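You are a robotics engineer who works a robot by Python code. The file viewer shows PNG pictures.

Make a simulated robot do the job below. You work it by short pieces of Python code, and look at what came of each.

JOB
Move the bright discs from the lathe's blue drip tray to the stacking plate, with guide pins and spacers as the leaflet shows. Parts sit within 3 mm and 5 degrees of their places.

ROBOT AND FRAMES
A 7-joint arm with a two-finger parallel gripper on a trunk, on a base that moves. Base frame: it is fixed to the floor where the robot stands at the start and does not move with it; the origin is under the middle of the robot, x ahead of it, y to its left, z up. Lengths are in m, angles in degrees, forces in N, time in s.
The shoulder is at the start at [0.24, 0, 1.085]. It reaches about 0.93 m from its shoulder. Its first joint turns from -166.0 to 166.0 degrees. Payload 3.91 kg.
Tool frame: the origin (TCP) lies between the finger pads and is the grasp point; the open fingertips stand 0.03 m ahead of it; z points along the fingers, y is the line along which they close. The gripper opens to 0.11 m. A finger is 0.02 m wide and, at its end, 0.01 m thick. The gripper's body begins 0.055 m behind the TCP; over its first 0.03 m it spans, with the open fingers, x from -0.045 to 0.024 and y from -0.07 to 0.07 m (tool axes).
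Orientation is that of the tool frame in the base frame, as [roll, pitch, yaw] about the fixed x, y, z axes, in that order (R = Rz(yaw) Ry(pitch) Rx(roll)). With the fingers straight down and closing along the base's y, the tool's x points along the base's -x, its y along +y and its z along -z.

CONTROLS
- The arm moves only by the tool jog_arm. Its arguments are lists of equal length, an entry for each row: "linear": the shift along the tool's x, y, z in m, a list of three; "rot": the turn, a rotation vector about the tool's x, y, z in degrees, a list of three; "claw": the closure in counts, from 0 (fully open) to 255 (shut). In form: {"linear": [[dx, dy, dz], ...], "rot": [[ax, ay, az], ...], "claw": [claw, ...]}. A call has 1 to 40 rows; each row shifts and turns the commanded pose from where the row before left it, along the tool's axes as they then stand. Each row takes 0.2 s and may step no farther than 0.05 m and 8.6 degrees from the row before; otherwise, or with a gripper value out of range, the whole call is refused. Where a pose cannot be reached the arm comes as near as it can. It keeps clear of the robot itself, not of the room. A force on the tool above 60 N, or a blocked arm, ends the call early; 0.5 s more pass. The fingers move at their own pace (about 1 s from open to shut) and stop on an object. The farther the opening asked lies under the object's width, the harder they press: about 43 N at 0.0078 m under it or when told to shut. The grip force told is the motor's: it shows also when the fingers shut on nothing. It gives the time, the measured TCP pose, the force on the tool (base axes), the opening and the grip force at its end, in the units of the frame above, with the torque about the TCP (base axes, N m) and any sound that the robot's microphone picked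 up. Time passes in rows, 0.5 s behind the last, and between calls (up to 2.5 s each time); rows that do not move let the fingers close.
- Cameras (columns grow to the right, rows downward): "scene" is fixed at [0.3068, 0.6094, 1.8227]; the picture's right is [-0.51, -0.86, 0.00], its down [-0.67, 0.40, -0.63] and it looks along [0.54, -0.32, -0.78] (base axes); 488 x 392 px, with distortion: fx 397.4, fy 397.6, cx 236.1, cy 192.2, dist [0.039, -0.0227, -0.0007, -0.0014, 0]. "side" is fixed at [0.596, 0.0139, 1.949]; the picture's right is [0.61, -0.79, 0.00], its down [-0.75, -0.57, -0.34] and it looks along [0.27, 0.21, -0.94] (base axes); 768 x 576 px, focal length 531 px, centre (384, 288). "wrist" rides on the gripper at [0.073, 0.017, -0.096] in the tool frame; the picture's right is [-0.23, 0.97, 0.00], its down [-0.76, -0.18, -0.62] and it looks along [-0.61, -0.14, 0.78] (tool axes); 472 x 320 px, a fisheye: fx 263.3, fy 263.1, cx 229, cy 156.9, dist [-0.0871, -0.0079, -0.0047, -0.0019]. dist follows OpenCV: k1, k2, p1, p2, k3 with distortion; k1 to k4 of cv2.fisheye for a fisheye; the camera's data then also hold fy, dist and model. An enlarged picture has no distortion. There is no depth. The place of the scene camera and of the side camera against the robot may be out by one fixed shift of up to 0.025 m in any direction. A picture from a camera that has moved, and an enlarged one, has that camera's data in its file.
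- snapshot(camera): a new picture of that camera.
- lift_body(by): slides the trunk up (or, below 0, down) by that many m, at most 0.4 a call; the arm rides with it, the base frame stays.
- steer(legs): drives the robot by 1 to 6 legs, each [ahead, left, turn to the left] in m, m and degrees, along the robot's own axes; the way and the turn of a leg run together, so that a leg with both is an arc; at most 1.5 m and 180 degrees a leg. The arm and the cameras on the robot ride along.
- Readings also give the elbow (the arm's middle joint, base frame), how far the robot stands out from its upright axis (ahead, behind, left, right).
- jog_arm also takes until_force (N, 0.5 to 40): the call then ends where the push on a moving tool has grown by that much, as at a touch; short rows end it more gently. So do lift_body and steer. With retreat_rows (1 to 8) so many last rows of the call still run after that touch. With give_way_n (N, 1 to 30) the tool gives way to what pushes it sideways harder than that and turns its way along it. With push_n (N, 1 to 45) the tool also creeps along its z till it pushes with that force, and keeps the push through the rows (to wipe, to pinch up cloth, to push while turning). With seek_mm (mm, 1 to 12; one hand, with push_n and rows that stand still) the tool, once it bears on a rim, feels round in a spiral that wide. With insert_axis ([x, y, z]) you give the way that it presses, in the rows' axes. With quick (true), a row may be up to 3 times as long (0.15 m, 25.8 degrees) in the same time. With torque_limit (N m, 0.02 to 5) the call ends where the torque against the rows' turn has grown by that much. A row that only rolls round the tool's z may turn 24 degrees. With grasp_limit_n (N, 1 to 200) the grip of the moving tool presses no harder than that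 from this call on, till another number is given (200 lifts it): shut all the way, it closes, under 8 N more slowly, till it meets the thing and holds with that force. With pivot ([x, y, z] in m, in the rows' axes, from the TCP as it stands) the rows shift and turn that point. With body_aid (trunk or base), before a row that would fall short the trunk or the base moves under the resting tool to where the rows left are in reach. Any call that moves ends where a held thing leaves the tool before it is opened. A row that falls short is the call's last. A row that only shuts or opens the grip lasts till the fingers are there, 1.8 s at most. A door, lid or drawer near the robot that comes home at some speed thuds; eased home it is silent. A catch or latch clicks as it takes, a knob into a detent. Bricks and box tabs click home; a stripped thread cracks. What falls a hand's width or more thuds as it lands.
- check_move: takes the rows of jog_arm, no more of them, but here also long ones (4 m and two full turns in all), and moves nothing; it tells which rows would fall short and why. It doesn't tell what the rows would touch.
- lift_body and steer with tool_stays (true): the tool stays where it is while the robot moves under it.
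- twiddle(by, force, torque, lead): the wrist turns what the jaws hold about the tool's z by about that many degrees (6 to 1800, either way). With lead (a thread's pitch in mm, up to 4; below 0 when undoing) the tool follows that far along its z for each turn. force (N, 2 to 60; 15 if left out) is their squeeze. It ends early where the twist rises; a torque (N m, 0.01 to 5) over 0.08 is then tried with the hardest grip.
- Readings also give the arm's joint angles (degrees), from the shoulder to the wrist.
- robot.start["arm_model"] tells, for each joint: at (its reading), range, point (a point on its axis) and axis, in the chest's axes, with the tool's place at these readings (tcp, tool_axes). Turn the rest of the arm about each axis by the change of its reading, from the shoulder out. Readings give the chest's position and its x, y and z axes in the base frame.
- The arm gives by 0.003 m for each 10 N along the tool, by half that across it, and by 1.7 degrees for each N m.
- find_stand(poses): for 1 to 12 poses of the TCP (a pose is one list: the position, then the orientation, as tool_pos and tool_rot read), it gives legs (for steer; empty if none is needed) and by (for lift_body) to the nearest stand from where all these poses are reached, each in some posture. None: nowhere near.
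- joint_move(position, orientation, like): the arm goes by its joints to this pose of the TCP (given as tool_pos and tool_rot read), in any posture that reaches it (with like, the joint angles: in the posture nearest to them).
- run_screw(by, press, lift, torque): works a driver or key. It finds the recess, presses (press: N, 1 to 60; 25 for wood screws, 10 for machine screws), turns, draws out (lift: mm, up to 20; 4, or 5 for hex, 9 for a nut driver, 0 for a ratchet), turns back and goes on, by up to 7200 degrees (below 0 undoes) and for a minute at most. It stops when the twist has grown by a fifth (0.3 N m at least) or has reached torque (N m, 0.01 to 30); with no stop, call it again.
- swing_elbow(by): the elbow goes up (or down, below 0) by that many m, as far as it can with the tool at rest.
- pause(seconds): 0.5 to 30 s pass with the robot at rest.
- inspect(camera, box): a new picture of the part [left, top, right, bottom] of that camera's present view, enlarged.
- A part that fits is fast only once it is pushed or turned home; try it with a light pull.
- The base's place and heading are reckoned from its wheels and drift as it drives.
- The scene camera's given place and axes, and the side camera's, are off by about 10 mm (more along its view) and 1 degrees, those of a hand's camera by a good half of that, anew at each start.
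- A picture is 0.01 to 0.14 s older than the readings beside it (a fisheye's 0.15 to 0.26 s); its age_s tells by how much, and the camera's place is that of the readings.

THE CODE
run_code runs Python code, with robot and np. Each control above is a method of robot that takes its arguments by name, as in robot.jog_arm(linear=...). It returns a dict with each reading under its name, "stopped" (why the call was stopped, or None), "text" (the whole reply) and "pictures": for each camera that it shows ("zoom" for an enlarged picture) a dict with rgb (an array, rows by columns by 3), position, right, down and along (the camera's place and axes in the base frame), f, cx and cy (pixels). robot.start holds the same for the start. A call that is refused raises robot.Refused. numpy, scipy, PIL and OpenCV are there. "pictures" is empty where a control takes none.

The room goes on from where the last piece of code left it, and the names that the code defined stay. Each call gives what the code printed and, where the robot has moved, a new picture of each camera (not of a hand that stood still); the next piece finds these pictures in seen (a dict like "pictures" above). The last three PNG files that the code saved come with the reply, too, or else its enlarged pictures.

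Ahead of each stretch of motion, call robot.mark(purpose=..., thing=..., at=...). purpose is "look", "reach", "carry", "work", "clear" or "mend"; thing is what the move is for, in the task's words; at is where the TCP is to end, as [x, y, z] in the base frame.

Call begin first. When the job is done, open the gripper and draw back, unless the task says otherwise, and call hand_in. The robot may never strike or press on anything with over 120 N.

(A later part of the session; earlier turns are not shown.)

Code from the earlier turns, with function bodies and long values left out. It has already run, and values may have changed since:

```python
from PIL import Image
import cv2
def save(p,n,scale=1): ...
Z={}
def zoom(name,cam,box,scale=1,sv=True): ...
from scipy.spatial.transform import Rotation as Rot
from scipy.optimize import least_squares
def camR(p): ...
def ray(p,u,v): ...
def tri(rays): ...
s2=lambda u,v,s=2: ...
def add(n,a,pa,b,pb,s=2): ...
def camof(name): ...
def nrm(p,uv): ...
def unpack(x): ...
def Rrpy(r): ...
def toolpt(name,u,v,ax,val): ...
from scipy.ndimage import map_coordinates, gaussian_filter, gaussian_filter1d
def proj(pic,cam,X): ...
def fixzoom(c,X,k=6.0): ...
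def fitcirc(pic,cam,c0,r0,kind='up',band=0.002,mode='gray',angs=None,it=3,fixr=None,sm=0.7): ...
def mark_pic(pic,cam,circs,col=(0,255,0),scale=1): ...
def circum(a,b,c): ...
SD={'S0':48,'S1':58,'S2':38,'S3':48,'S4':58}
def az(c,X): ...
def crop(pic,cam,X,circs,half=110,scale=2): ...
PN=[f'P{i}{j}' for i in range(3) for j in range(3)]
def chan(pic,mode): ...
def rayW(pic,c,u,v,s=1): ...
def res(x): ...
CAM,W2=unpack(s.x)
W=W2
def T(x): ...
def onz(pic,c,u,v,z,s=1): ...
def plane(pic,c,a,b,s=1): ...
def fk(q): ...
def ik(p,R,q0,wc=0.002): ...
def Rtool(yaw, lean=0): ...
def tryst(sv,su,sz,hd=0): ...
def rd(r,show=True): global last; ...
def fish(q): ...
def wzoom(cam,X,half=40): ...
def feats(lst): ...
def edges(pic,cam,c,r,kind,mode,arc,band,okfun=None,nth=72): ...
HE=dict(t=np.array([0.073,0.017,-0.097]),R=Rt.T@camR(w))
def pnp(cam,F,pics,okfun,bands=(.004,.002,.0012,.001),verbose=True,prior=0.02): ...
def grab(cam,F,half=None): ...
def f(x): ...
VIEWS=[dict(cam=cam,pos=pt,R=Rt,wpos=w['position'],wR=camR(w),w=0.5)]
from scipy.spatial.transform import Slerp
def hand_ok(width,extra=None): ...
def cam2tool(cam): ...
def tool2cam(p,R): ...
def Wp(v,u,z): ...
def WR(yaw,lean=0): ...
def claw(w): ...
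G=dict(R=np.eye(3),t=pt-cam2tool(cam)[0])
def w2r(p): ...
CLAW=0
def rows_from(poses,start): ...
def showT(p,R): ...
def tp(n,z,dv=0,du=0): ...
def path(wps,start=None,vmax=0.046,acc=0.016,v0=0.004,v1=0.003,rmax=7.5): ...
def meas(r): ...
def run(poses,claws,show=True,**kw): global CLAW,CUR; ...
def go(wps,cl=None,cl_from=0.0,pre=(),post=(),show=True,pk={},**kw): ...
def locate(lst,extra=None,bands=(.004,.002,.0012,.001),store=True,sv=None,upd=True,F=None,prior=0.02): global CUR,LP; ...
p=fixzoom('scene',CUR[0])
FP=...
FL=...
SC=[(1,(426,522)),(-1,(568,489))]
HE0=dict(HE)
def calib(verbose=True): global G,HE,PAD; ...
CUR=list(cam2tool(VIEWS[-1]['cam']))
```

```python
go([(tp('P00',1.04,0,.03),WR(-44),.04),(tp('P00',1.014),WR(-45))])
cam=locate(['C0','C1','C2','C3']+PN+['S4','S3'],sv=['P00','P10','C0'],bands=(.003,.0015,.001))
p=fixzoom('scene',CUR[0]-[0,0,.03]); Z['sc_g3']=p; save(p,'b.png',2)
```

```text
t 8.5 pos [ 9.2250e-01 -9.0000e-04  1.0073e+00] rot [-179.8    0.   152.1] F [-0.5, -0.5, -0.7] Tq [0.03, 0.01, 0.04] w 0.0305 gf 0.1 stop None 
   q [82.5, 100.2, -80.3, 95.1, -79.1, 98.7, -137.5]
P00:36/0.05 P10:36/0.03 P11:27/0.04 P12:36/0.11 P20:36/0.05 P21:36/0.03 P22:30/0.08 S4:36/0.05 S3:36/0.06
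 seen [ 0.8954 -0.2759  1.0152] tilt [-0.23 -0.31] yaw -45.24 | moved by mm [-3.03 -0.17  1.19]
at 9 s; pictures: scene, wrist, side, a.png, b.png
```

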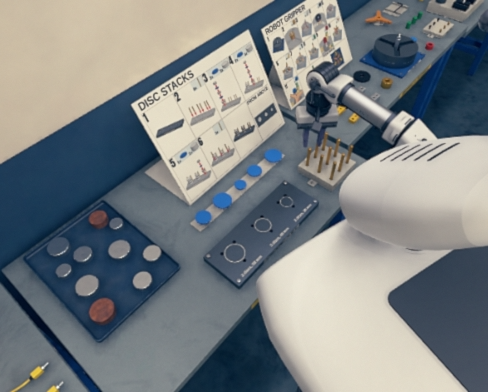

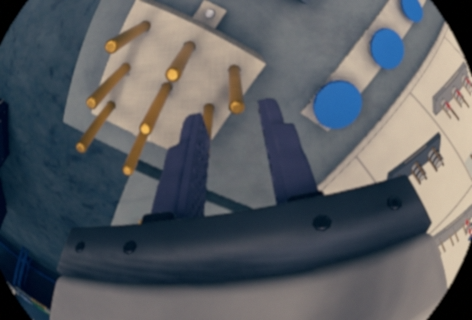

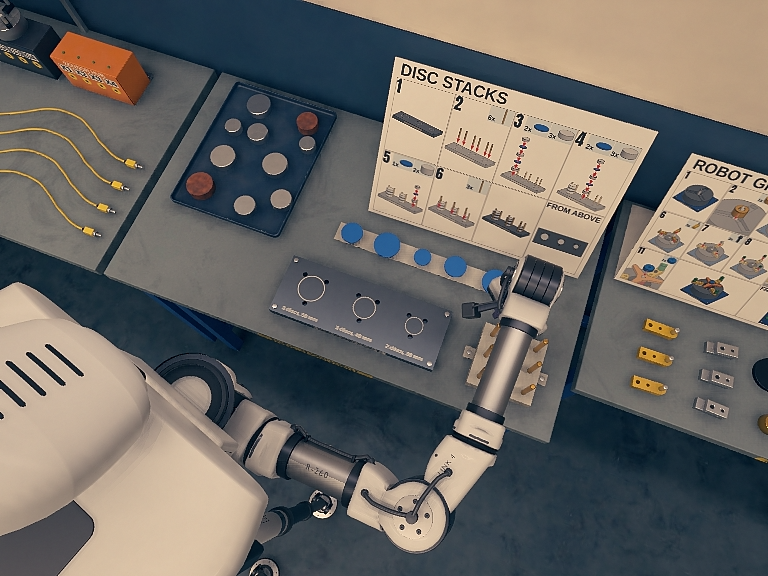

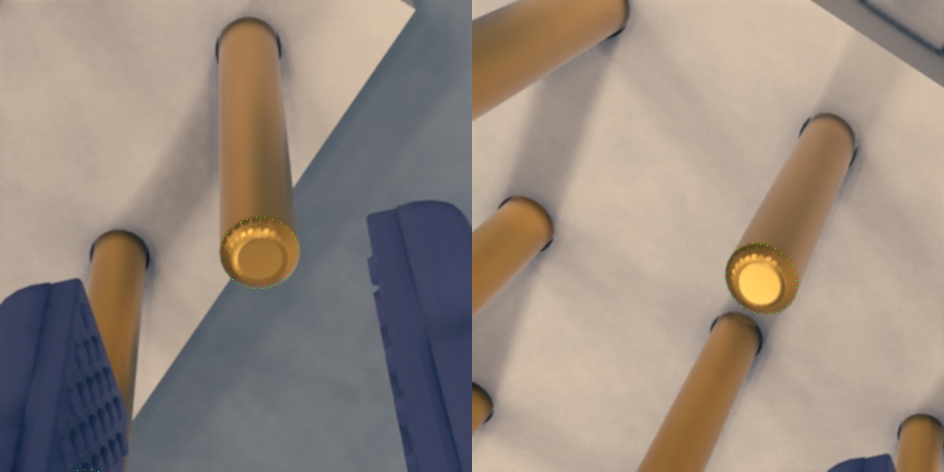

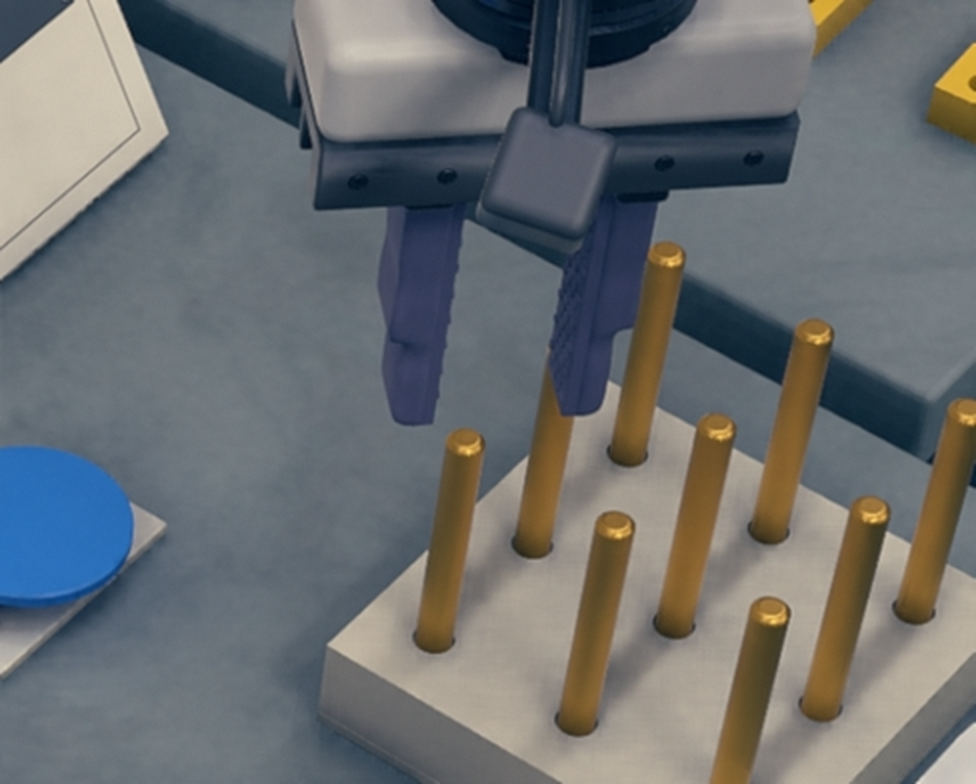

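```python
SCV={1:('sc_g2',.0305,[(1,(426,522)),(-1,(568,489))]),2:('sc_g3',.0305,[(1,(433,422)),(-1,(563,415))])}
def calib(verbose=True):
    global HE,G,PAD
    def un(x):
        he=dict(pos=HE0['t']+x[:3],R=Rot.from_rotvec(x[3:6]).as_matrix()@HE0['R']); return he,Rot.from_rotvec(x[9:12]).as_matrix(),x[6:9],0.01+x[12],x[13]
    def f(x,split=False):
        he,GR,Gt,hw,off=un(x); a=[];b=[];c=[];d=[]
        for n,w_,sy,sx,uv in FP: a+=list((proj(Z[n],he,[sx*hw,sy*(w_/2+off),.03])[0]-s2(*uv))/1.5)
        for n,w_,sy,sx,uv in FL:
            e=proj(Z[n],he,[[sx*hw,sy*(w_/2+off),.03],[sx*hw,sy*(w_/2+off),-.04]]); t=e[1]-e[0]; t/=np.linalg.norm(t); q=np.array(s2(*uv))-e[0]; a.append((t[0]*q[1]-t[1]*q[0])/2.5)
        for i,V in enumerate(VIEWS):
            R=V['cam']['R']@he['R'].T; p=V['cam']['pos']-R@he['pos']
            b+=list(V['w']*(GR@(p-W['B0'])+W['B0']+Gt-V['pos'])/0.001)
            c+=list(V['w']*Rot.from_matrix(GR@R@V['R'].T).as_rotvec()/0.003)
            if i in SCV:
                for sy,uv in SCV[i][2]: d+=list((proj(Z[SCV[i][0]],CAM['scene'],p+R@[hw,sy*(SCV[i][1]/2+off),.03])[0]-s2(*uv))/2.)
        pr=np.r_[x[:3]/.005,x[3:6]/.012,x[9:11]/.001,x[12]/.0005,(x[13]-.0003)/.0004]
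        if split: return a,b,c,d
        return np.r_[a,b,c,d,pr]
    s=least_squares(f,np.zeros(14),x_scale=.001,loss='soft_l1'); he,GR,Gt,hw,off=un(s.x)
    HE=dict(t=he['pos'],R=he['R']); G=dict(R=GR,t=W['B0']+Gt-GR@W['B0']); PAD=(hw,off)
    sd=np.sqrt(np.diag(np.linalg.inv(s.jac.T@s.jac)))
    print('HE t',HE['t'].round(4),'dR',np.degrees(s.x[3:6]).round(2),'G',Gt.round(4),np.degrees(s.x[9:12]).round(2),'pad',np.round(PAD,4),'sd',(sd[:3]*1000).round(2),np.degrees(sd[3:6]).round(2))
    if verbose:
        for r_ in f(s.x,True): print(np.round(r_,1))
calib(); CUR=list(cam2tool(VIEWS[-1]['cam'])); print(showT(*CUR))
print('pin in tool',CUR[1].T@(W['P00']-CUR[0]))
for V in VIEWS: print(showT(*cam2tool(V['cam'])),'||',showT(G['R'].T@(V['pos']-G['t']),G['R'].T@V['R']))
```

```text
HE t [ 0.0738  0.0146 -0.0978] dR [-0.43  0.3   0.15] G [-0.015  -0.0018 -0.007 ] [-0.01 -0.01 -0.02] pad [0.0096 0.0004] sd [0.46 0.35 0.67] [0.11 0.15 0.16]
[ 0.1  0.5 -0.8 -0.5 -0.3 -0.2 -0.5 -0.6  0.5 -0.1  0.3  1.3 -1.9  0.7
 -1.1 -0.2  0.2  0.1 -0.4  0.2  1.2]
[ 0.3 -1.5  0.1  0.3  0.1 -0.9 -0.5  0.3  0.8]
[-0.5  0.  -0.3  2.6  1.8  1.6  0.1 -0.4 -0.8]
[-1.9  1.  -2.7  1.2 -1.1  0.3 -2.   0.2]
[ 0.8956 -0.276   1.0151] tilt [-0.14 -0.04] yaw -45.22
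pin in tool [-0.00180419  0.00238969  0.0490891 ]
[0.7644 0.4154 1.1741] tilt [-0.05  0.02] yaw -16.97 || [0.7646 0.4185 1.1739] tilt [0.11 0.01] yaw -16.88
[ 0.894  -0.0259  1.0649] tilt [0.06 0.33] yaw -32.60 || [ 0.8937 -0.0259  1.0658] tilt [-0.29 -0.09] yaw -32.88
[ 0.8956 -0.276   1.0151] tilt [-0.14 -0.04] yaw -45.22 || [ 0.8959 -0.2765  1.0142] tilt [-0.19  0.01] yaw -45.08
at 9 s; pictures: none, as the robot has not moved
```

```python
def fuse(anchor,wr=0.65):
    global CUR
    p,R=CUR; xt=R.T@(anchor-p); Rm=G['R'].T@meas(last)[1]
    Rf=Rot.from_rotvec(wr*Rot.from_matrix(Rm@R.T).as_rotvec()).as_matrix()@R
    CUR=[anchor-Rf@xt,Rf]; print(' fused',showT(*CUR),'| reading',showT(G['R'].T@(meas(last)[0]-G['t']),Rm))
fuse(W['P00'])
ZP=0.968
go([(tp('P00',1.0),WR(-45),.008),(tp('P00',ZP),WR(-45))],post=[255,255,255],pk=dict(vmax=.02,acc=.008))
cam=tool2cam(*CUR); p=wzoom(cam,tp('P00',.93),62); save(p,'a.png',2)
```

```text
fused [ 0.8956 -0.276   1.0151] tilt [-0.17 -0.01] yaw -45.13 | reading [ 0.8959 -0.2765  1.0142] tilt [-0.19  0.01] yaw -45.08
t 11.0 pos [0.926  0.0015 0.9607] rot [1.794e+02 1.000e-01 1.520e+02] F [0.4, 2.3, 0.5] Tq [0.15, -0.06, -0.03] w 0.0091 gf 43.1 stop None 
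   q [82.8, 96.5, -83.7, 96.9, -82.4, 94.9, -136.8]
at 11 s; pictures: scene, wrist, side, a.png
```

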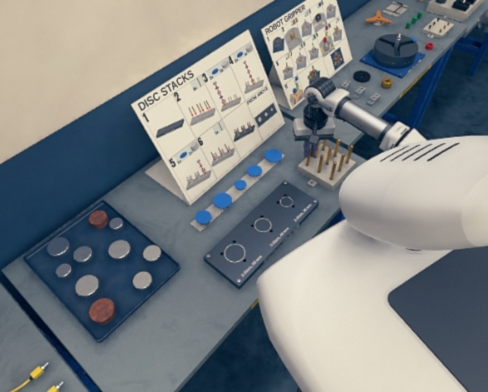

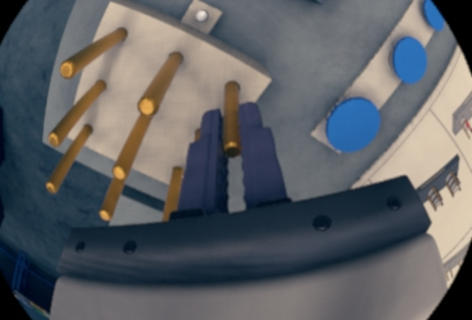

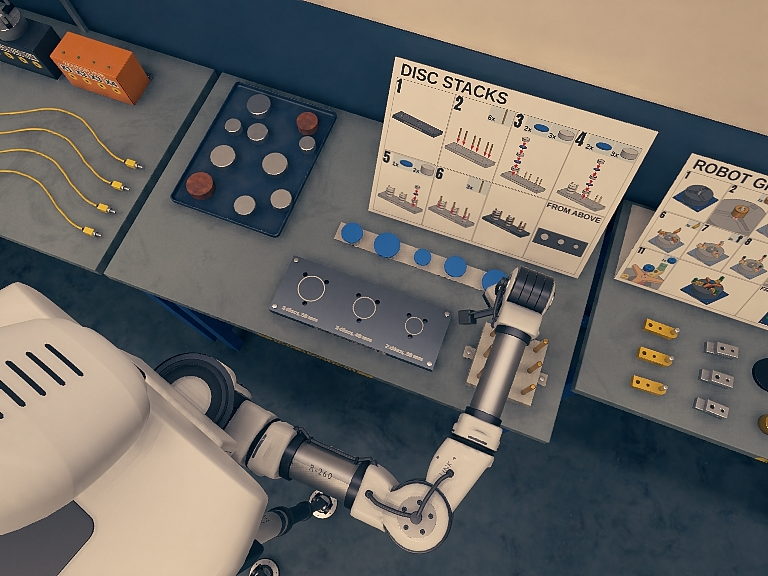

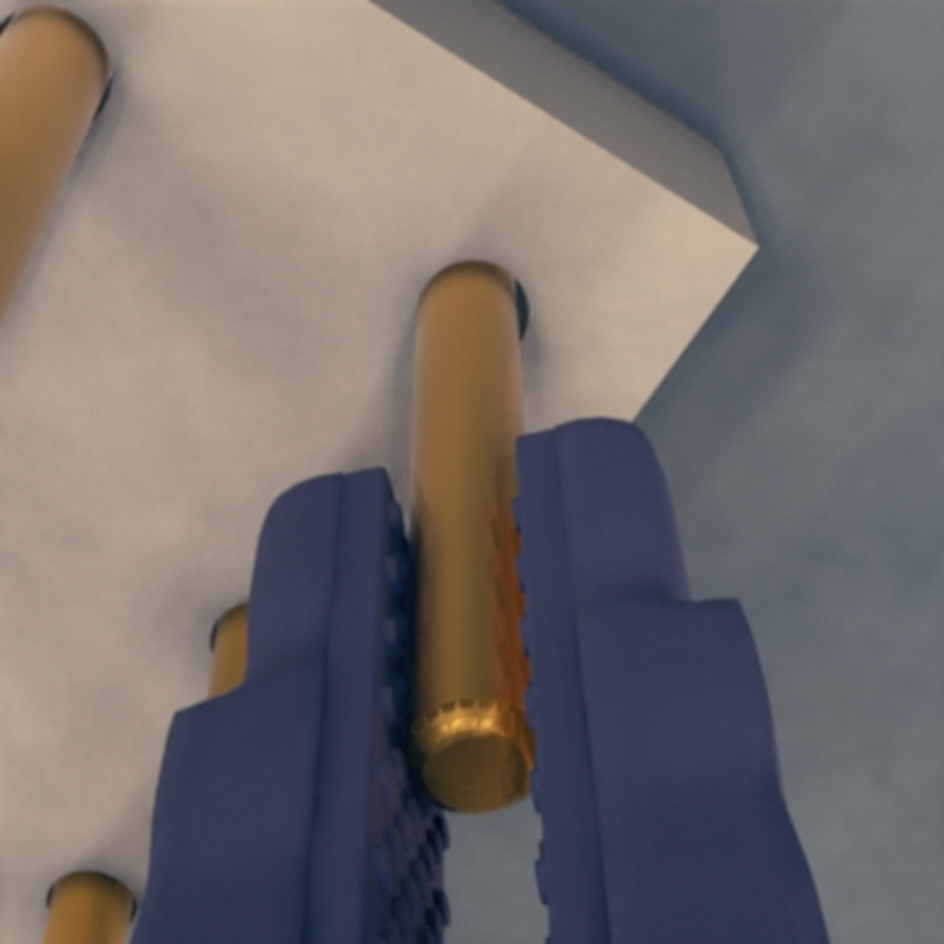

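```python
keep=list(CUR)
cam=locate(['P10','P11','P12','P20','P21','P22','S4','S3'],bands=(.003,.0015,.001),upd=False,store=False)
robot.mark(purpose='carry',thing='guide pin 1',at=w2r(tp('A1',.972)).tolist())
go([(tp('P00',1.018),WR(-45),.016),(tp('A1',1.018),WR(-40),.05),(tp('A1',1.002),WR(-40))],pk=dict(acc=.012))
PINBOX=[((-.012,-.007,0),(.012,.007,.112))]
cam=locate([g+i for g in 'AB' for i in '0123']+['S0','S1','D6','D7'],extra=PINBOX,bands=(.004,.002,.001))
fuse(W['A1'])
p=wzoom(cam,tp('A1',.905),50); save(p,'a.png',2); Z['w_p1']=p
p=fixzoom('scene',tp('A1',.92)); save(p,'b.png',2); Z['sc_p1']=p
```

```text
P10:36/0.07 P11:20/0.05 P12:19/0.05 P20:36/0.03 P21:36/0.06 P22:18/0.18 S4:36/0.03 S3:36/0.13
 seen [ 0.8989 -0.2782  0.9663] tilt [ 0.42 -0.22] yaw -45.21 | moved by mm [ 0.44 -2.44 -1.75]
t 14.7 pos [0.7955 0.3879 0.9955] rot [180.    0.2 156.9] F [-0.6, -0.8, -0.4] Tq [0.02, 0.0, 0.02] w 0.0091 gf 42.6 stop None 
   q [54.1, 107.8, -75.4, 134.7, -67.3, 87.5, -74.2]
A0:59/0.02 A2:56/0.03 A3:66/0.02 B0:72/0.10 B1:71/0.05 B2:70/0.05 B3:72/0.02 S0:23/0.04 D6:69/0.21 D7:72/0.16
 seen [0.8887 0.1304 1.001 ] tilt [-0.21  0.01] yaw -40.28 | moved by mm [ 2.66 -3.75 -1.02]
 fused [0.8883 0.1304 1.001 ] tilt [-0.07 -0.12] yaw -40.28 | reading [0.8894 0.1325 1.0025] tilt [ 0.01 -0.19] yaw -40.28
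at 15 s; pictures: scene, wrist, side, a.png, b.png
```

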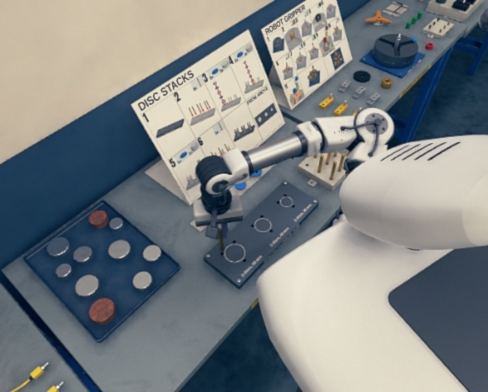

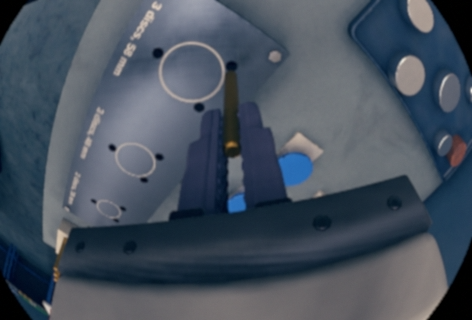

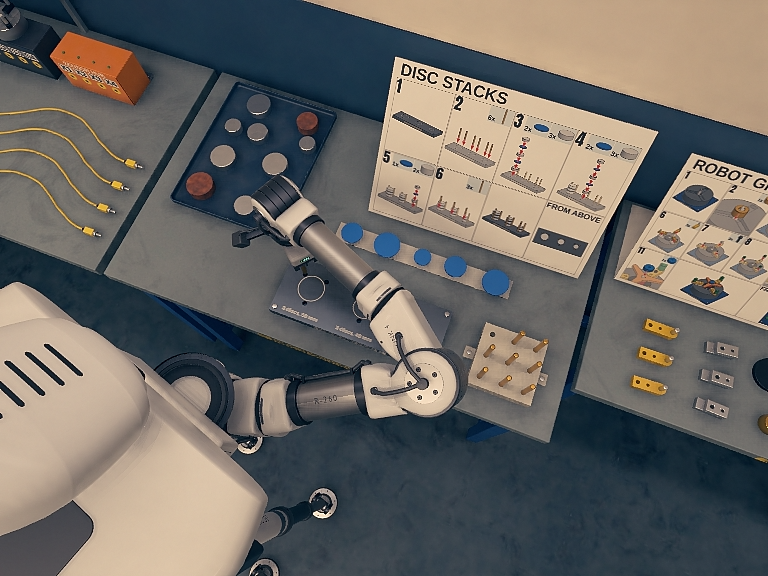

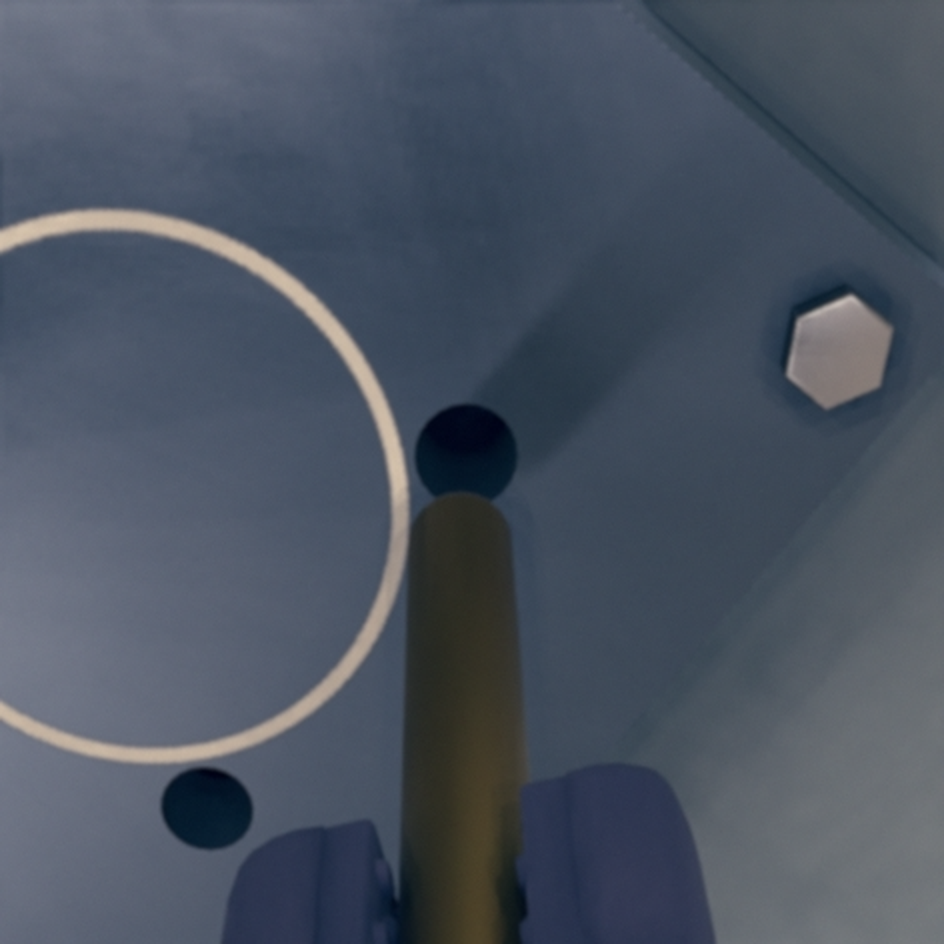

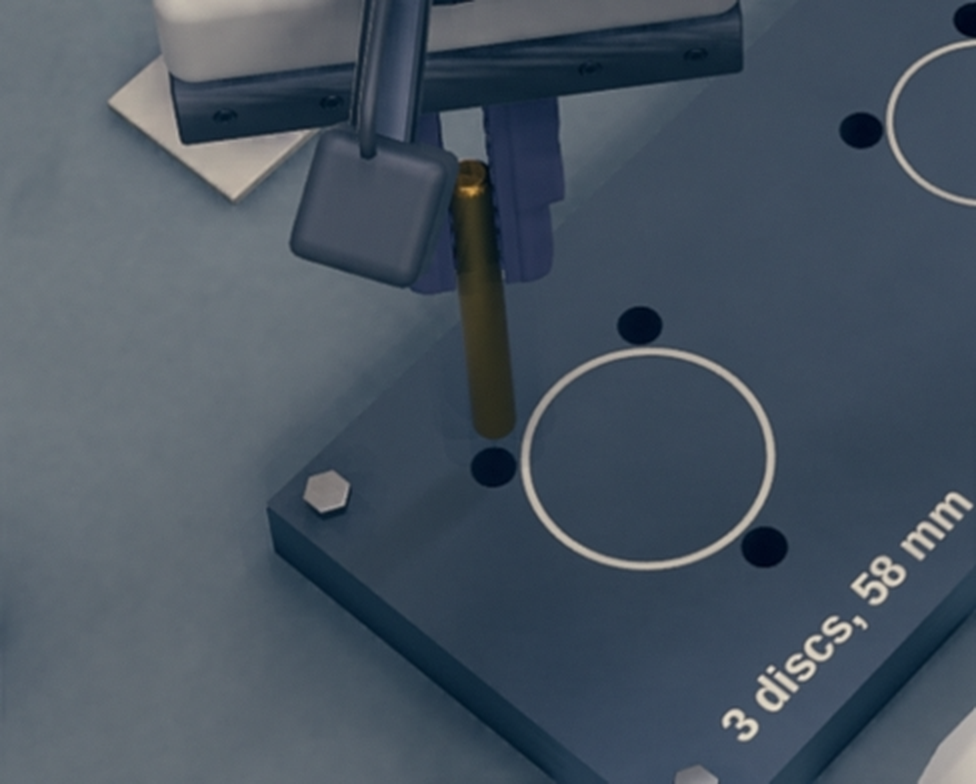

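```python
def edge_off(pic,mode,uv,nv,band):
    key=('img',mode)
    if key not in pic: pic[key]=gaussian_filter(chan(pic,mode),0.8)
    t=np.linspace(-band,band,61); P=uv[:,None,:]+nv[:,None,:]*t[None,:,None]
    pr=map_coordinates(pic[key],[P[...,1].ravel(),P[...,0].ravel()],order=1,mode='nearest').reshape(len(uv),61)
    g=gaussian_filter1d(-np.gradient(pr,axis=1),1.5,axis=1); i=np.clip(g.argmax(1),1,59); n=np.arange(len(uv))
    den=g[n,i-1]-2*g[n,i]+g[n,i+1]; dd=np.clip(0.5*(g[n,i-1]-g[n,i+1])/np.where(abs(den)<1e-9,1,den),-1,1)
    H,Wd=pic[key].shape; ok=(uv>2).all(1)&(uv[:,0]<Wd-3)&(uv[:,1]<H-3)&(i>2)&(i<58)
    return uv+nv*(t[i]+dd*(t[1]-t[0]))[:,None],ok
def pin_pts(x,o,top=True,zlo=0.04):
    # x: top x,y,z ; tip x,y ; length between chamfer edges ; r.  all in the tool frame; o camera place
    a=np.array(x[:3]); b=np.array([x[3],x[4],x[2]+x[5]]); r=x[6]; P=[];N=[]
    d=(a+b)/2-o; d[2]=0; D=np.linalg.norm(d); d/=D; n=np.array([-d[1],d[0],0]); sn=r/D
    for sg in(1,-1):
        m=n*sg*np.sqrt(1-sn*sn)-d*sn
        for z in np.linspace(zlo,.092,16): P.append(a+(b-a)*(z-a[2])/(b[2]-a[2])+m*r); N.append(m)
    for t in np.radians(np.linspace(-65,65,14)):
        m=-d*np.cos(t)+n*np.sin(t); P.append(b+m*r); N.append(m)
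    if top:
        for t in np.radians(np.linspace(-45,45,10)):
            m=d*np.cos(t)+n*np.sin(t); P.append(a+m*r); N.append(m)
    return np.array(P),np.array(N)
def fitpin(views,x0,sig,bands=(14,7,4),zlo=0.04):
    x=np.array(x0,float)
    for band in bands:
        data=[]
        for pic,cam,top,k in views:
            P,N=pin_pts(x,cam['pos'],top,zlo); uv=proj(pic,cam,P); nv=proj(pic,cam,P+N*1e-4)-uv
            if True:
                # image normal of the outline
                tg=np.cross(N,[0,0,1.]); tg[:32]=[0,0,1]; tv=proj(pic,cam,P+tg*1e-4)-uv; nn=np.c_[-tv[:,1],tv[:,0]]; nn/=np.linalg.norm(nn,axis=1)[:,None]; nv=nn*np.sign((nn*nv).sum(1))[:,None]
            e,ok=edge_off(pic,'gold',uv,nv,max(band*k,2.5)); data.append((e,nv,ok))
        def f(y,split=False):
            r=[]
            for (pic,cam,top,k),(e,nv,ok) in zip(views,data):
                P,_=pin_pts(y,cam['pos'],top,zlo); r.append((((proj(pic,cam,P)-e)*nv).sum(1)*ok)/(0.8 if k==1 else 1.2))
            if split: return r
            x0_=np.array(x0); pr=(y-x0_)/sig; pr[3]=((y[3]-y[0])-(x0_[3]-x0_[0]))/sig[3]
            return np.r_[np.concatenate(r),pr]
        s=least_squares(f,x,x_scale=.001,loss='soft_l1'); x=s.x
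    print(' pin top',(x[:3]*1000).round(2),'tip',(x[3:5]*1000).round(2),'L',round(x[5]*1000,2),'r',round(x[6]*1000,2),'res',[np.median(abs(r)).round(2) for r in f(x,True)])
    return x,data
def incam(cam): return dict(pos=CUR[1].T@(cam['pos']-CUR[0]),R=CUR[1].T@cam['R'])
hc=dict(pos=HE['t'],R=HE['R'])
pw=wzoom(hc,[0,0,.045],56); Z['w_p1b']=pw
x0=[0,0,.001,0,0,.095,.005]
x,d=fitpin([(pw,hc,True,1)],x0,np.array([.002,.002,.0005,.0003,.002,.01,.0002]))
x2,d2=fitpin([(pw,hc,True,1),(Z['sc_p1'],incam(CAM['scene']),False,.4)],x,np.array([.002,.002,.0005,.001,.002,.01,.0002]))
def drawpts(pic,d,scale=2):
    im=cv2.resize(pic['rgb'],None,fx=scale,fy=scale,interpolation=cv2.INTER_CUBIC)
    for (u,v),o in zip(d[0],d[2]):
        if o: cv2.circle(im,(int((u+.5)*scale),int((v+.5)*scale)),1,(0,255,0),-1)
    return im
Image.fromarray(drawpts(pw,d2[0])).save('a.png'); Image.fromarray(drawpts(Z['sc_p1'],d2[1])).save('b.png')
print('hole in tool',(CUR[1].T@(W['A1']-CUR[0])*1000).round(2))
```

```text
pin top [1.63 0.01 1.08] tip [1.6  0.04] L 98.13 r 4.92 res [np.float64(0.33)]
 pin top [1.68 0.   0.97] tip [1.85 0.08] L 97.61 r 4.89 res [np.float64(0.32), np.float64(0.3)]
hole in tool [  4.45   1.55 114.92]
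at 15 s; pictures: a.png, b.png
```

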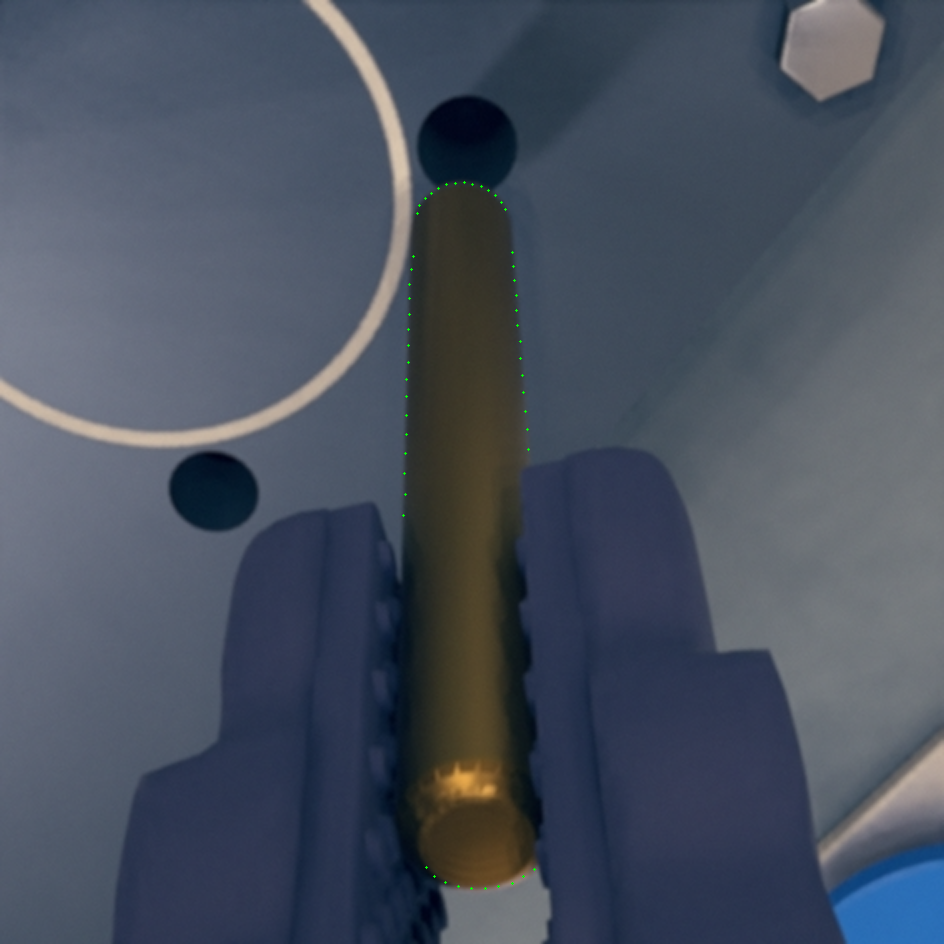

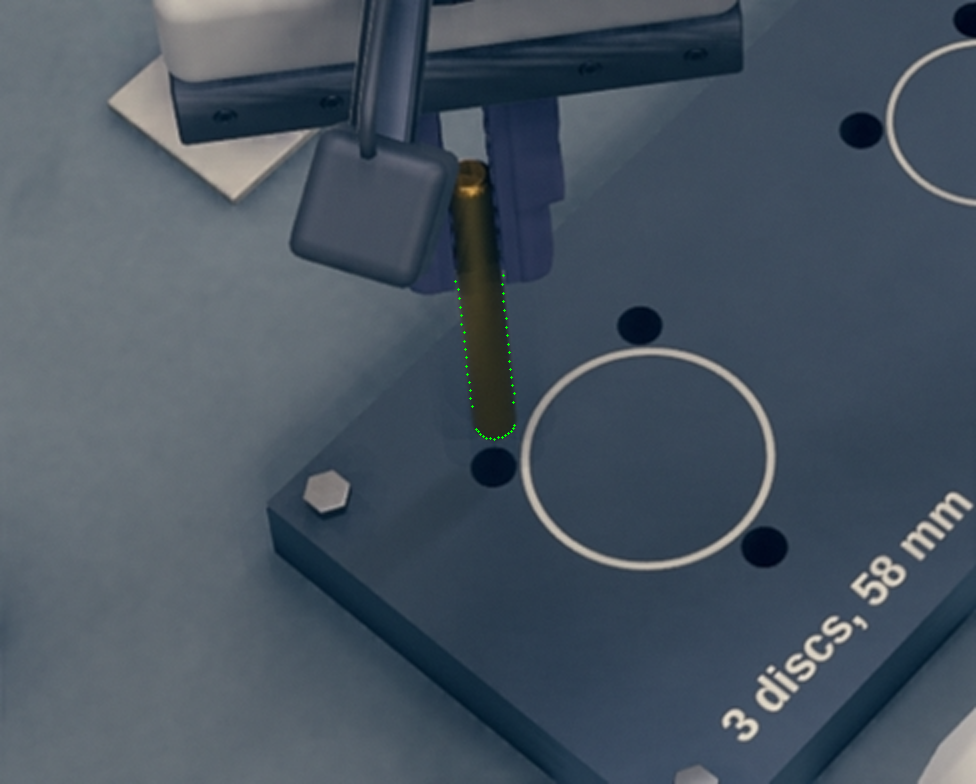

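```python
print(last['t'],{k:v for k,v in pw.items() if k in('age_s','position')},Z['w_p1']['position'])
keep=list(CUR)
cam=locate([g+i for g in 'AB' for i in '0123']+['S0','S1','D6','D7'],extra=PINBOX,bands=(.002,.001),store=False); fuse(W['A1'])
print('hole in tool',(CUR[1].T@(W['A1']-CUR[0])*1000).round(2))
r=robot.snapshot(camera='wrist'); print(r['text'], r.keys())
```

```text
14.7 {'position': array([0.7336, 0.4322, 1.0917]), 'age_s': 0.23} [0.7336 0.4322 1.0917]
A0:59/0.03 A2:56/0.03 A3:66/0.02 B0:72/0.09 B1:68/0.04 B2:70/0.06 B3:72/0.03 S0:23/0.03 D6:70/0.19 D7:64/0.26
 seen [0.8887 0.1304 1.001 ] tilt [-0.2   0.02] yaw -40.28 | moved by mm [0.35 0.04 0.01]
 fused [0.8883 0.1304 1.001 ] tilt [-0.07 -0.12] yaw -40.28 | reading [0.8894 0.1325 1.0025] tilt [ 0.01 -0.19] yaw -40.28
hole in tool [  4.42   1.57 114.94]
taken dict_keys(['stopped', 'text', 'taken', 'pictures'])
at 15 s; pictures: 141_zoom.png, 142_zoom.png, 143_zoom.png
```

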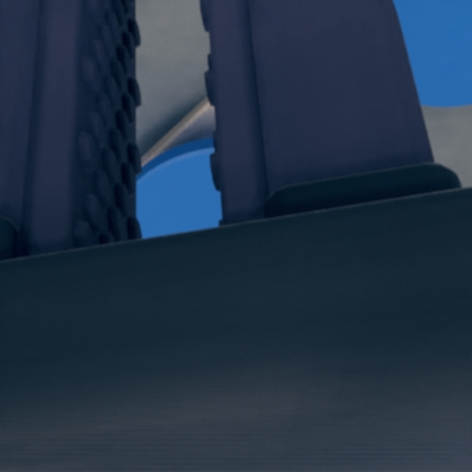

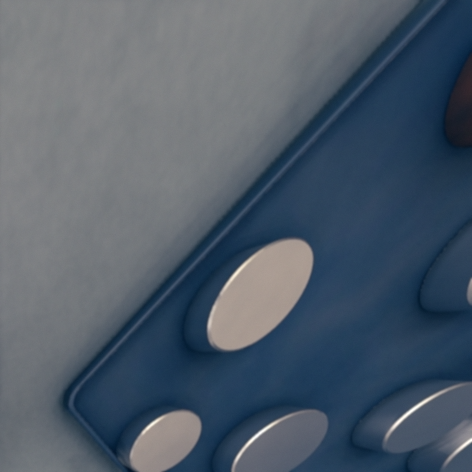

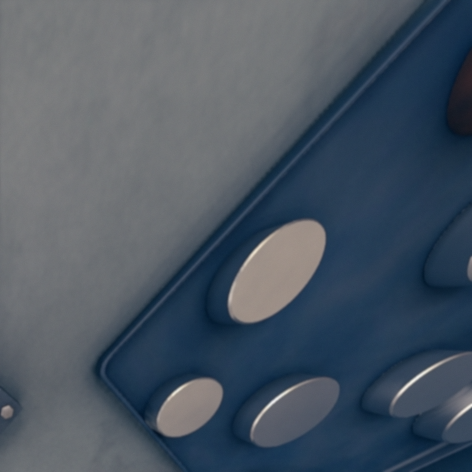

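```python
PIN=x2.copy()
def tip(): return np.array([PIN[3],PIN[4],PIN[2]+PIN[5]+.0015])
def over(n,h,yaw):
    R=WR(yaw); return (W[n]+[0,0,h]-R@tip(),R)
a=list(CUR)
go([over('A1',.003,-40.2)],pk=dict(vmax=.01,acc=.006))
cam=locate([g+i for g in 'AB' for i in '0123']+['S0'],extra=PINBOX,bands=(.002,.001)); fuse(W['A1'])
print('hole - tip',((CUR[1].T@(W['A1']-CUR[0])-tip())*1000).round(2))
save(wzoom(hc,[0,0,.09],40),'a.png')
```

```text
t 15.8 pos [0.7925 0.3919 0.9848] rot [1.800e+02 1.000e-01 1.569e+02] F [-0.7, -0.5, -0.3] Tq [0.02, 0.03, 0.01] w 0.0091 gf 43.4 stop None 
   q [53.4, 107.4, -77.1, 135.5, -68.8, 86.4, -73.3]
A0:59/0.02 A2:50/0.03 A3:66/0.02 B0:72/0.10 B1:69/0.04 B2:70/0.05 B3:72/0.03 S0:22/0.06
 seen [0.8876 0.1338 0.9897] tilt [-0.11  0.01] yaw -40.30 | moved by mm [0.17 0.88 0.59]
 fused [0.8874 0.1338 0.9897] tilt [-0.03 -0.05] yaw -40.29 | reading [0.8877 0.1372 0.9918] tilt [ 0.01 -0.09] yaw -40.28
hole - tip [-0.46 -0.58  3.59]
at 16 s; pictures: scene, wrist, side, a.png
```

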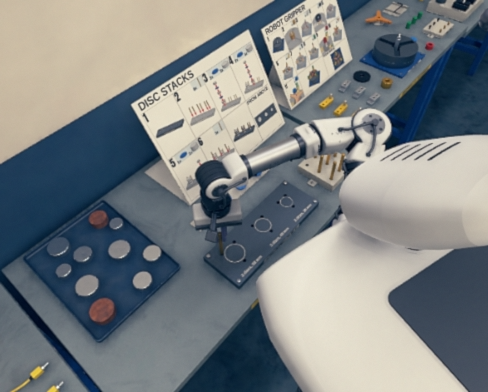

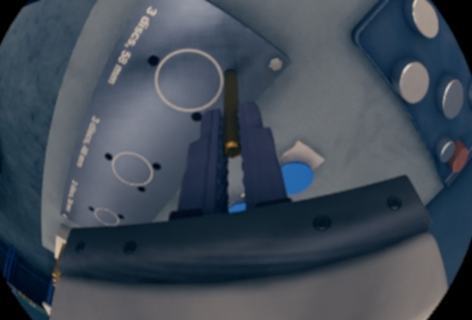

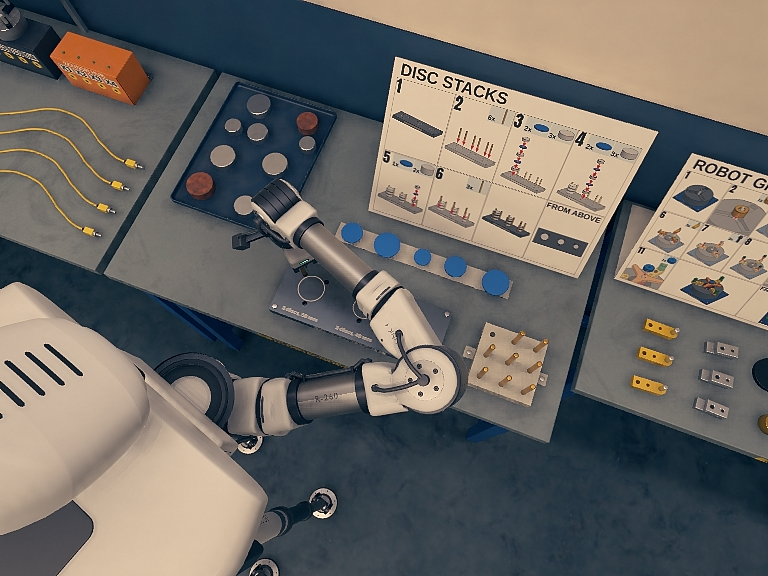

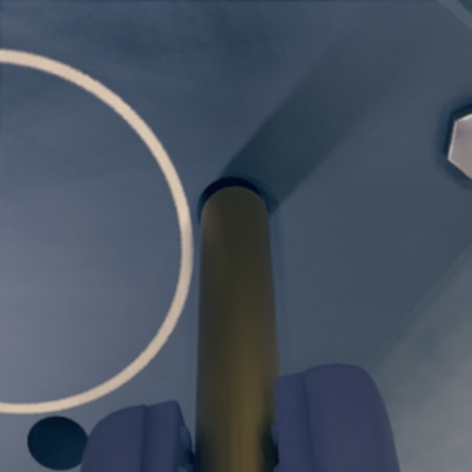

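```python
hs=[.001,-.001,-.004,-.008,-.012,-.015,-.017,-.0185,-.02,-.0215,-.023,-.024]
poses=[over('A1',h,-40.3) for h in hs]
run(poses,[255]*len(poses),until_force=7)
print(last['text'])
cam=locate([g+i for g in 'AB' for i in '0123']+['S0'],extra=PINBOX,bands=(.003,.002,.001),store=False); fuse(W['A1'])
print('hole - tip',((CUR[1].T@(W['A1']-CUR[0])-tip())*1000).round(2))
save(wzoom(hc,[0,0,.05],56),'a.png')
```

```text
t 18.6 pos [0.7932 0.3917 0.9612] rot [180.    0.3 156.9] F [1.3, -0.5, 0.6] Tq [-0.04, -0.08, -0.01] w 0.0091 gf 43.7 stop stopped in row 12: the force on the tool changed by as much as was asked; the commanded pose now lies on the row's line, as far along as the tool got 
   q [53.0, 106.2, -80.6, 136.7, -72.3, 84.6, -72.5]
  ended early/off; short of aim by [-0.0006 -0.0005 -0.004 ]
   t: 18.6
t: 18.6
tool_pos: [0.7932, 0.3917, 0.9612]
tool_rot: [180.0, 0.3, 156.9]
wrist_force: [1.3, -0.5, 0.6]
wrist_torque: [-0.04, -0.08, -0.01]
grip_width: 0.0091
gripper_force: 43.7
joint angles: [53.0, 106.2, -80.6, 136.7, -72.3, 84.6, -72.5]
elbow: [0.7249, 0.039, 1.1907]
joints allow a turn about the tool's z of: [250.0, -100.0]
trunk travel left (down, up): [-0.599, 0.083]
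robot x, y, heading: [0.2489, 0.2894, 0.2]
stands out: [0.593, 0.34, 0.34, 0.34]
chest position: [0.3872, 0.2888, 1.0838]
chest axes: [[1.0, 0.0042, 0.0], [-0.0042, 1.0, 0.0001], [0.0, -0.0001, 1.0]]
stopped in row 12: the force on the tool changed by as much as was asked; the commanded pose now lies on the row's line, as far along as the tool got
A0:53/0.02 A2:40/0.02 A3:65/0.02 B0:72/0.13 B1:67/0.04 B2:70/0.03 B3:72/0.04
 seen [0.8875 0.1334 0.9668] tilt [-0.18 -0.17] yaw -40.28 | moved by mm [-0.46 -0.04  0.73]
 fused [0.8873 0.1333 0.9669] tilt [-0.06 -0.25] yaw -40.28 | reading [0.8883 0.1368 0.9682] tilt [ 0.01 -0.29] yaw -40.28
hole - tip [  0.07  -0.17 -19.28]
at 19 s; pictures: scene, wrist, side, a.png
```

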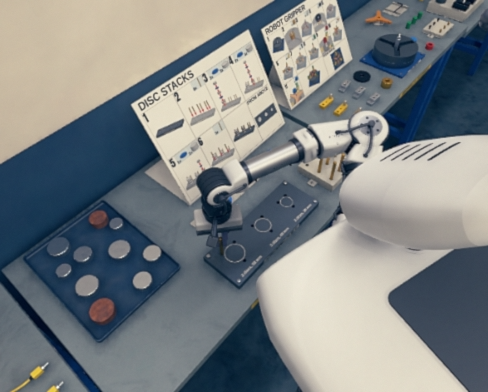

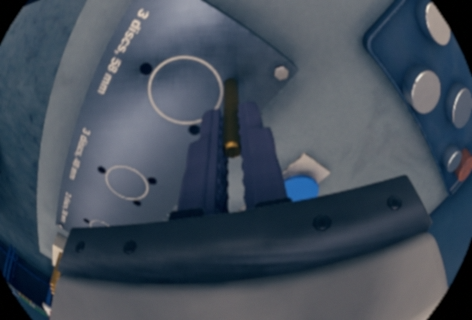

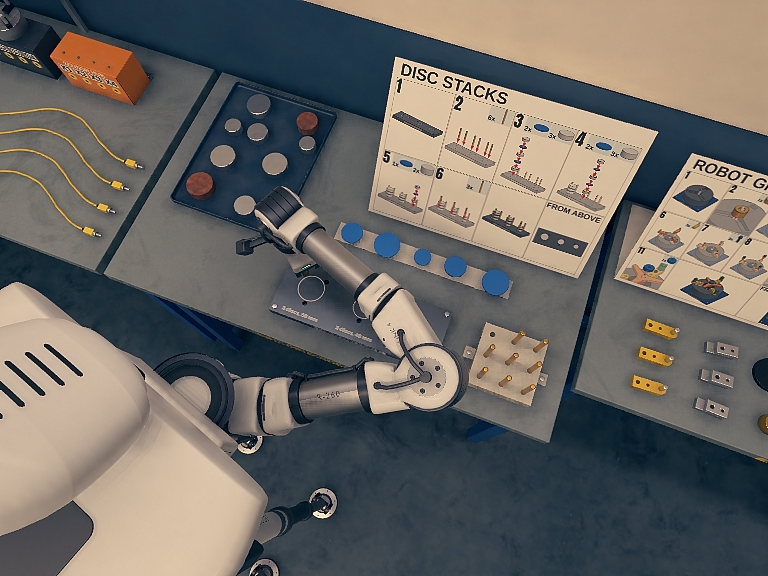

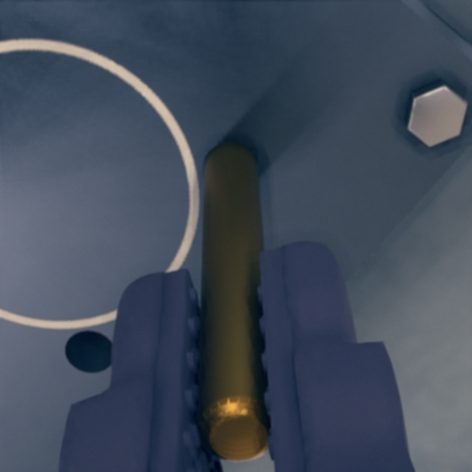

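```python
rs=[]
for c in CAM:
    X=W['P00'].copy(); X[2]=0.895; p=fixzoom(c,X); v=fitcirc(p,CAM[c],X,.0053,'up',.0015); d=v[0]-CAM[c]['pos']; rs.append((CAM[c]['pos'],d/np.linalg.norm(d))); print(c,T(v[0]).round(4),v[1:])
x,e=tri(rs); print('block hole',T(x).round(4),e); ZB=x[2]
for n in PN: W['H'+n[1:]]=np.r_[W[n][:2],ZB]
_feats=feats
def feats(lst):
    F=_feats([n for n in lst if n[0] not in 'HQ'])
    for n in lst:
        if n[0]=='H': F[n]=(W[n],.0053,'up','gray',None)
    return F
LEFT=list(PN); LEFT.remove('P00'); PLACED=['A1']
def pin_clear(names_z):
    # rays hidden by standing pins
    def f(q,E,cam):
        ok=np.ones(len(q),bool); o=cam['pos']
        for c,rad,z1 in names_z:
            d=E-o; t=np.clip(((c[:2]-o[:2])@d[:,:2].T)/(d[:,:2]**2).sum(1),(z1-o[2])/d[:,2],1)
            ok&=~((np.linalg.norm(o[:2]+d[:,:2]*t[:,None]-c[:2],axis=1)<rad)&(E[:,2]<z1-.005))
        return ok
    return f
_hand_ok=hand_ok; STACK={}
def hand_ok(width,extra=None):
    a=_hand_ok(width,extra); b=pin_clear([(W[n],.0062,.968) for n in LEFT+PLACED]+[(W[g+'0'],{'A':.031,'B':.026,'C':.021}[g],z) for g,z in STACK.items()])
    return lambda q,E,cam: a(q,E,cam)&b(q,E,cam)
def block_feats(): return LEFT+['H'+n[1:] for n in PN if n not in LEFT]+SPL[-2:]
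SPL=list(SD); OPEN=claw(.026)
def to_pin(n,k,yaw=-45,dx=0):
    p,R=CUR; up=p.copy(); up[2]=1.028
    robot.mark(purpose='clear',thing=f'guide pin {k-1}',at=w2r(up).tolist())
    run([tuple(CUR)],[OPEN],show=False)
    R2=WR(yaw); aim=tp(n,ZP)-R2@[dx,0,0]
    robot.mark(purpose='reach',thing=f'guide pin {k}',at=w2r(aim).tolist())
    go([(up,R,.022),(np.r_[aim[:2],1.028],R2,.04),(np.r_[aim[:2],1.007],R2)],pk=dict(acc=.013))
    locate(block_feats(),bands=(.004,.002,.001)); fuse(W[n]); print(' pin in tool',(CUR[1].T@(W[n]-CUR[0])*1000).round(2))
to_pin('P10',2)
Image.fromarray(mark_pic(LP[2]['P10'],LP[0],[v[:2] for v in LP[1].values()])).save('a.png')
save(fixzoom('scene',tp('A1',.92)),'b.png')
```

```text
scene [ 0.8979 -0.2745  0.895 ] (np.float64(0.005400932583553616), np.float64(0.018072119581528327))
side [ 0.8982 -0.2755  0.895 ] (np.float64(0.005519556363351316), np.float64(0.024975820625969952))
block hole [ 0.8986 -0.2757  0.8935] [np.float64(2.9149311042079686e-06), np.float64(2.9149311046318557e-06)]
t 23.1 pos [ 0.8829 -0.0107  0.9988] rot [179.8  -0.3 152.4] F [-0.1, -0.1, -1.1] Tq [-0.02, 0.03, 0.01] w 0.0259 gf 0.0 stop None 
   q [89.4, 100.4, -81.0, 101.3, -77.6, 96.8, -138.6]
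P01:36/0.05 P10:36/0.04 P20:36/0.03 P21:21/0.04 P22:36/0.11 S3:31/0.09 S4:36/0.03 H00:46/0.02
 seen [ 0.8543 -0.2763  1.007 ] tilt [0.12 0.23] yaw -44.77 | moved by mm [ 0.79 -0.66 -0.04]
 fused [ 0.8543 -0.2764  1.007 ] tilt [0.18 0.28] yaw -44.78 | reading [ 0.8552 -0.2741  1.0057] tilt [0.21 0.31] yaw -44.78
 pin in tool [ 0.86 -0.17 40.99]
at 23 s; pictures: scene, wrist, side, a.png, b.png
```

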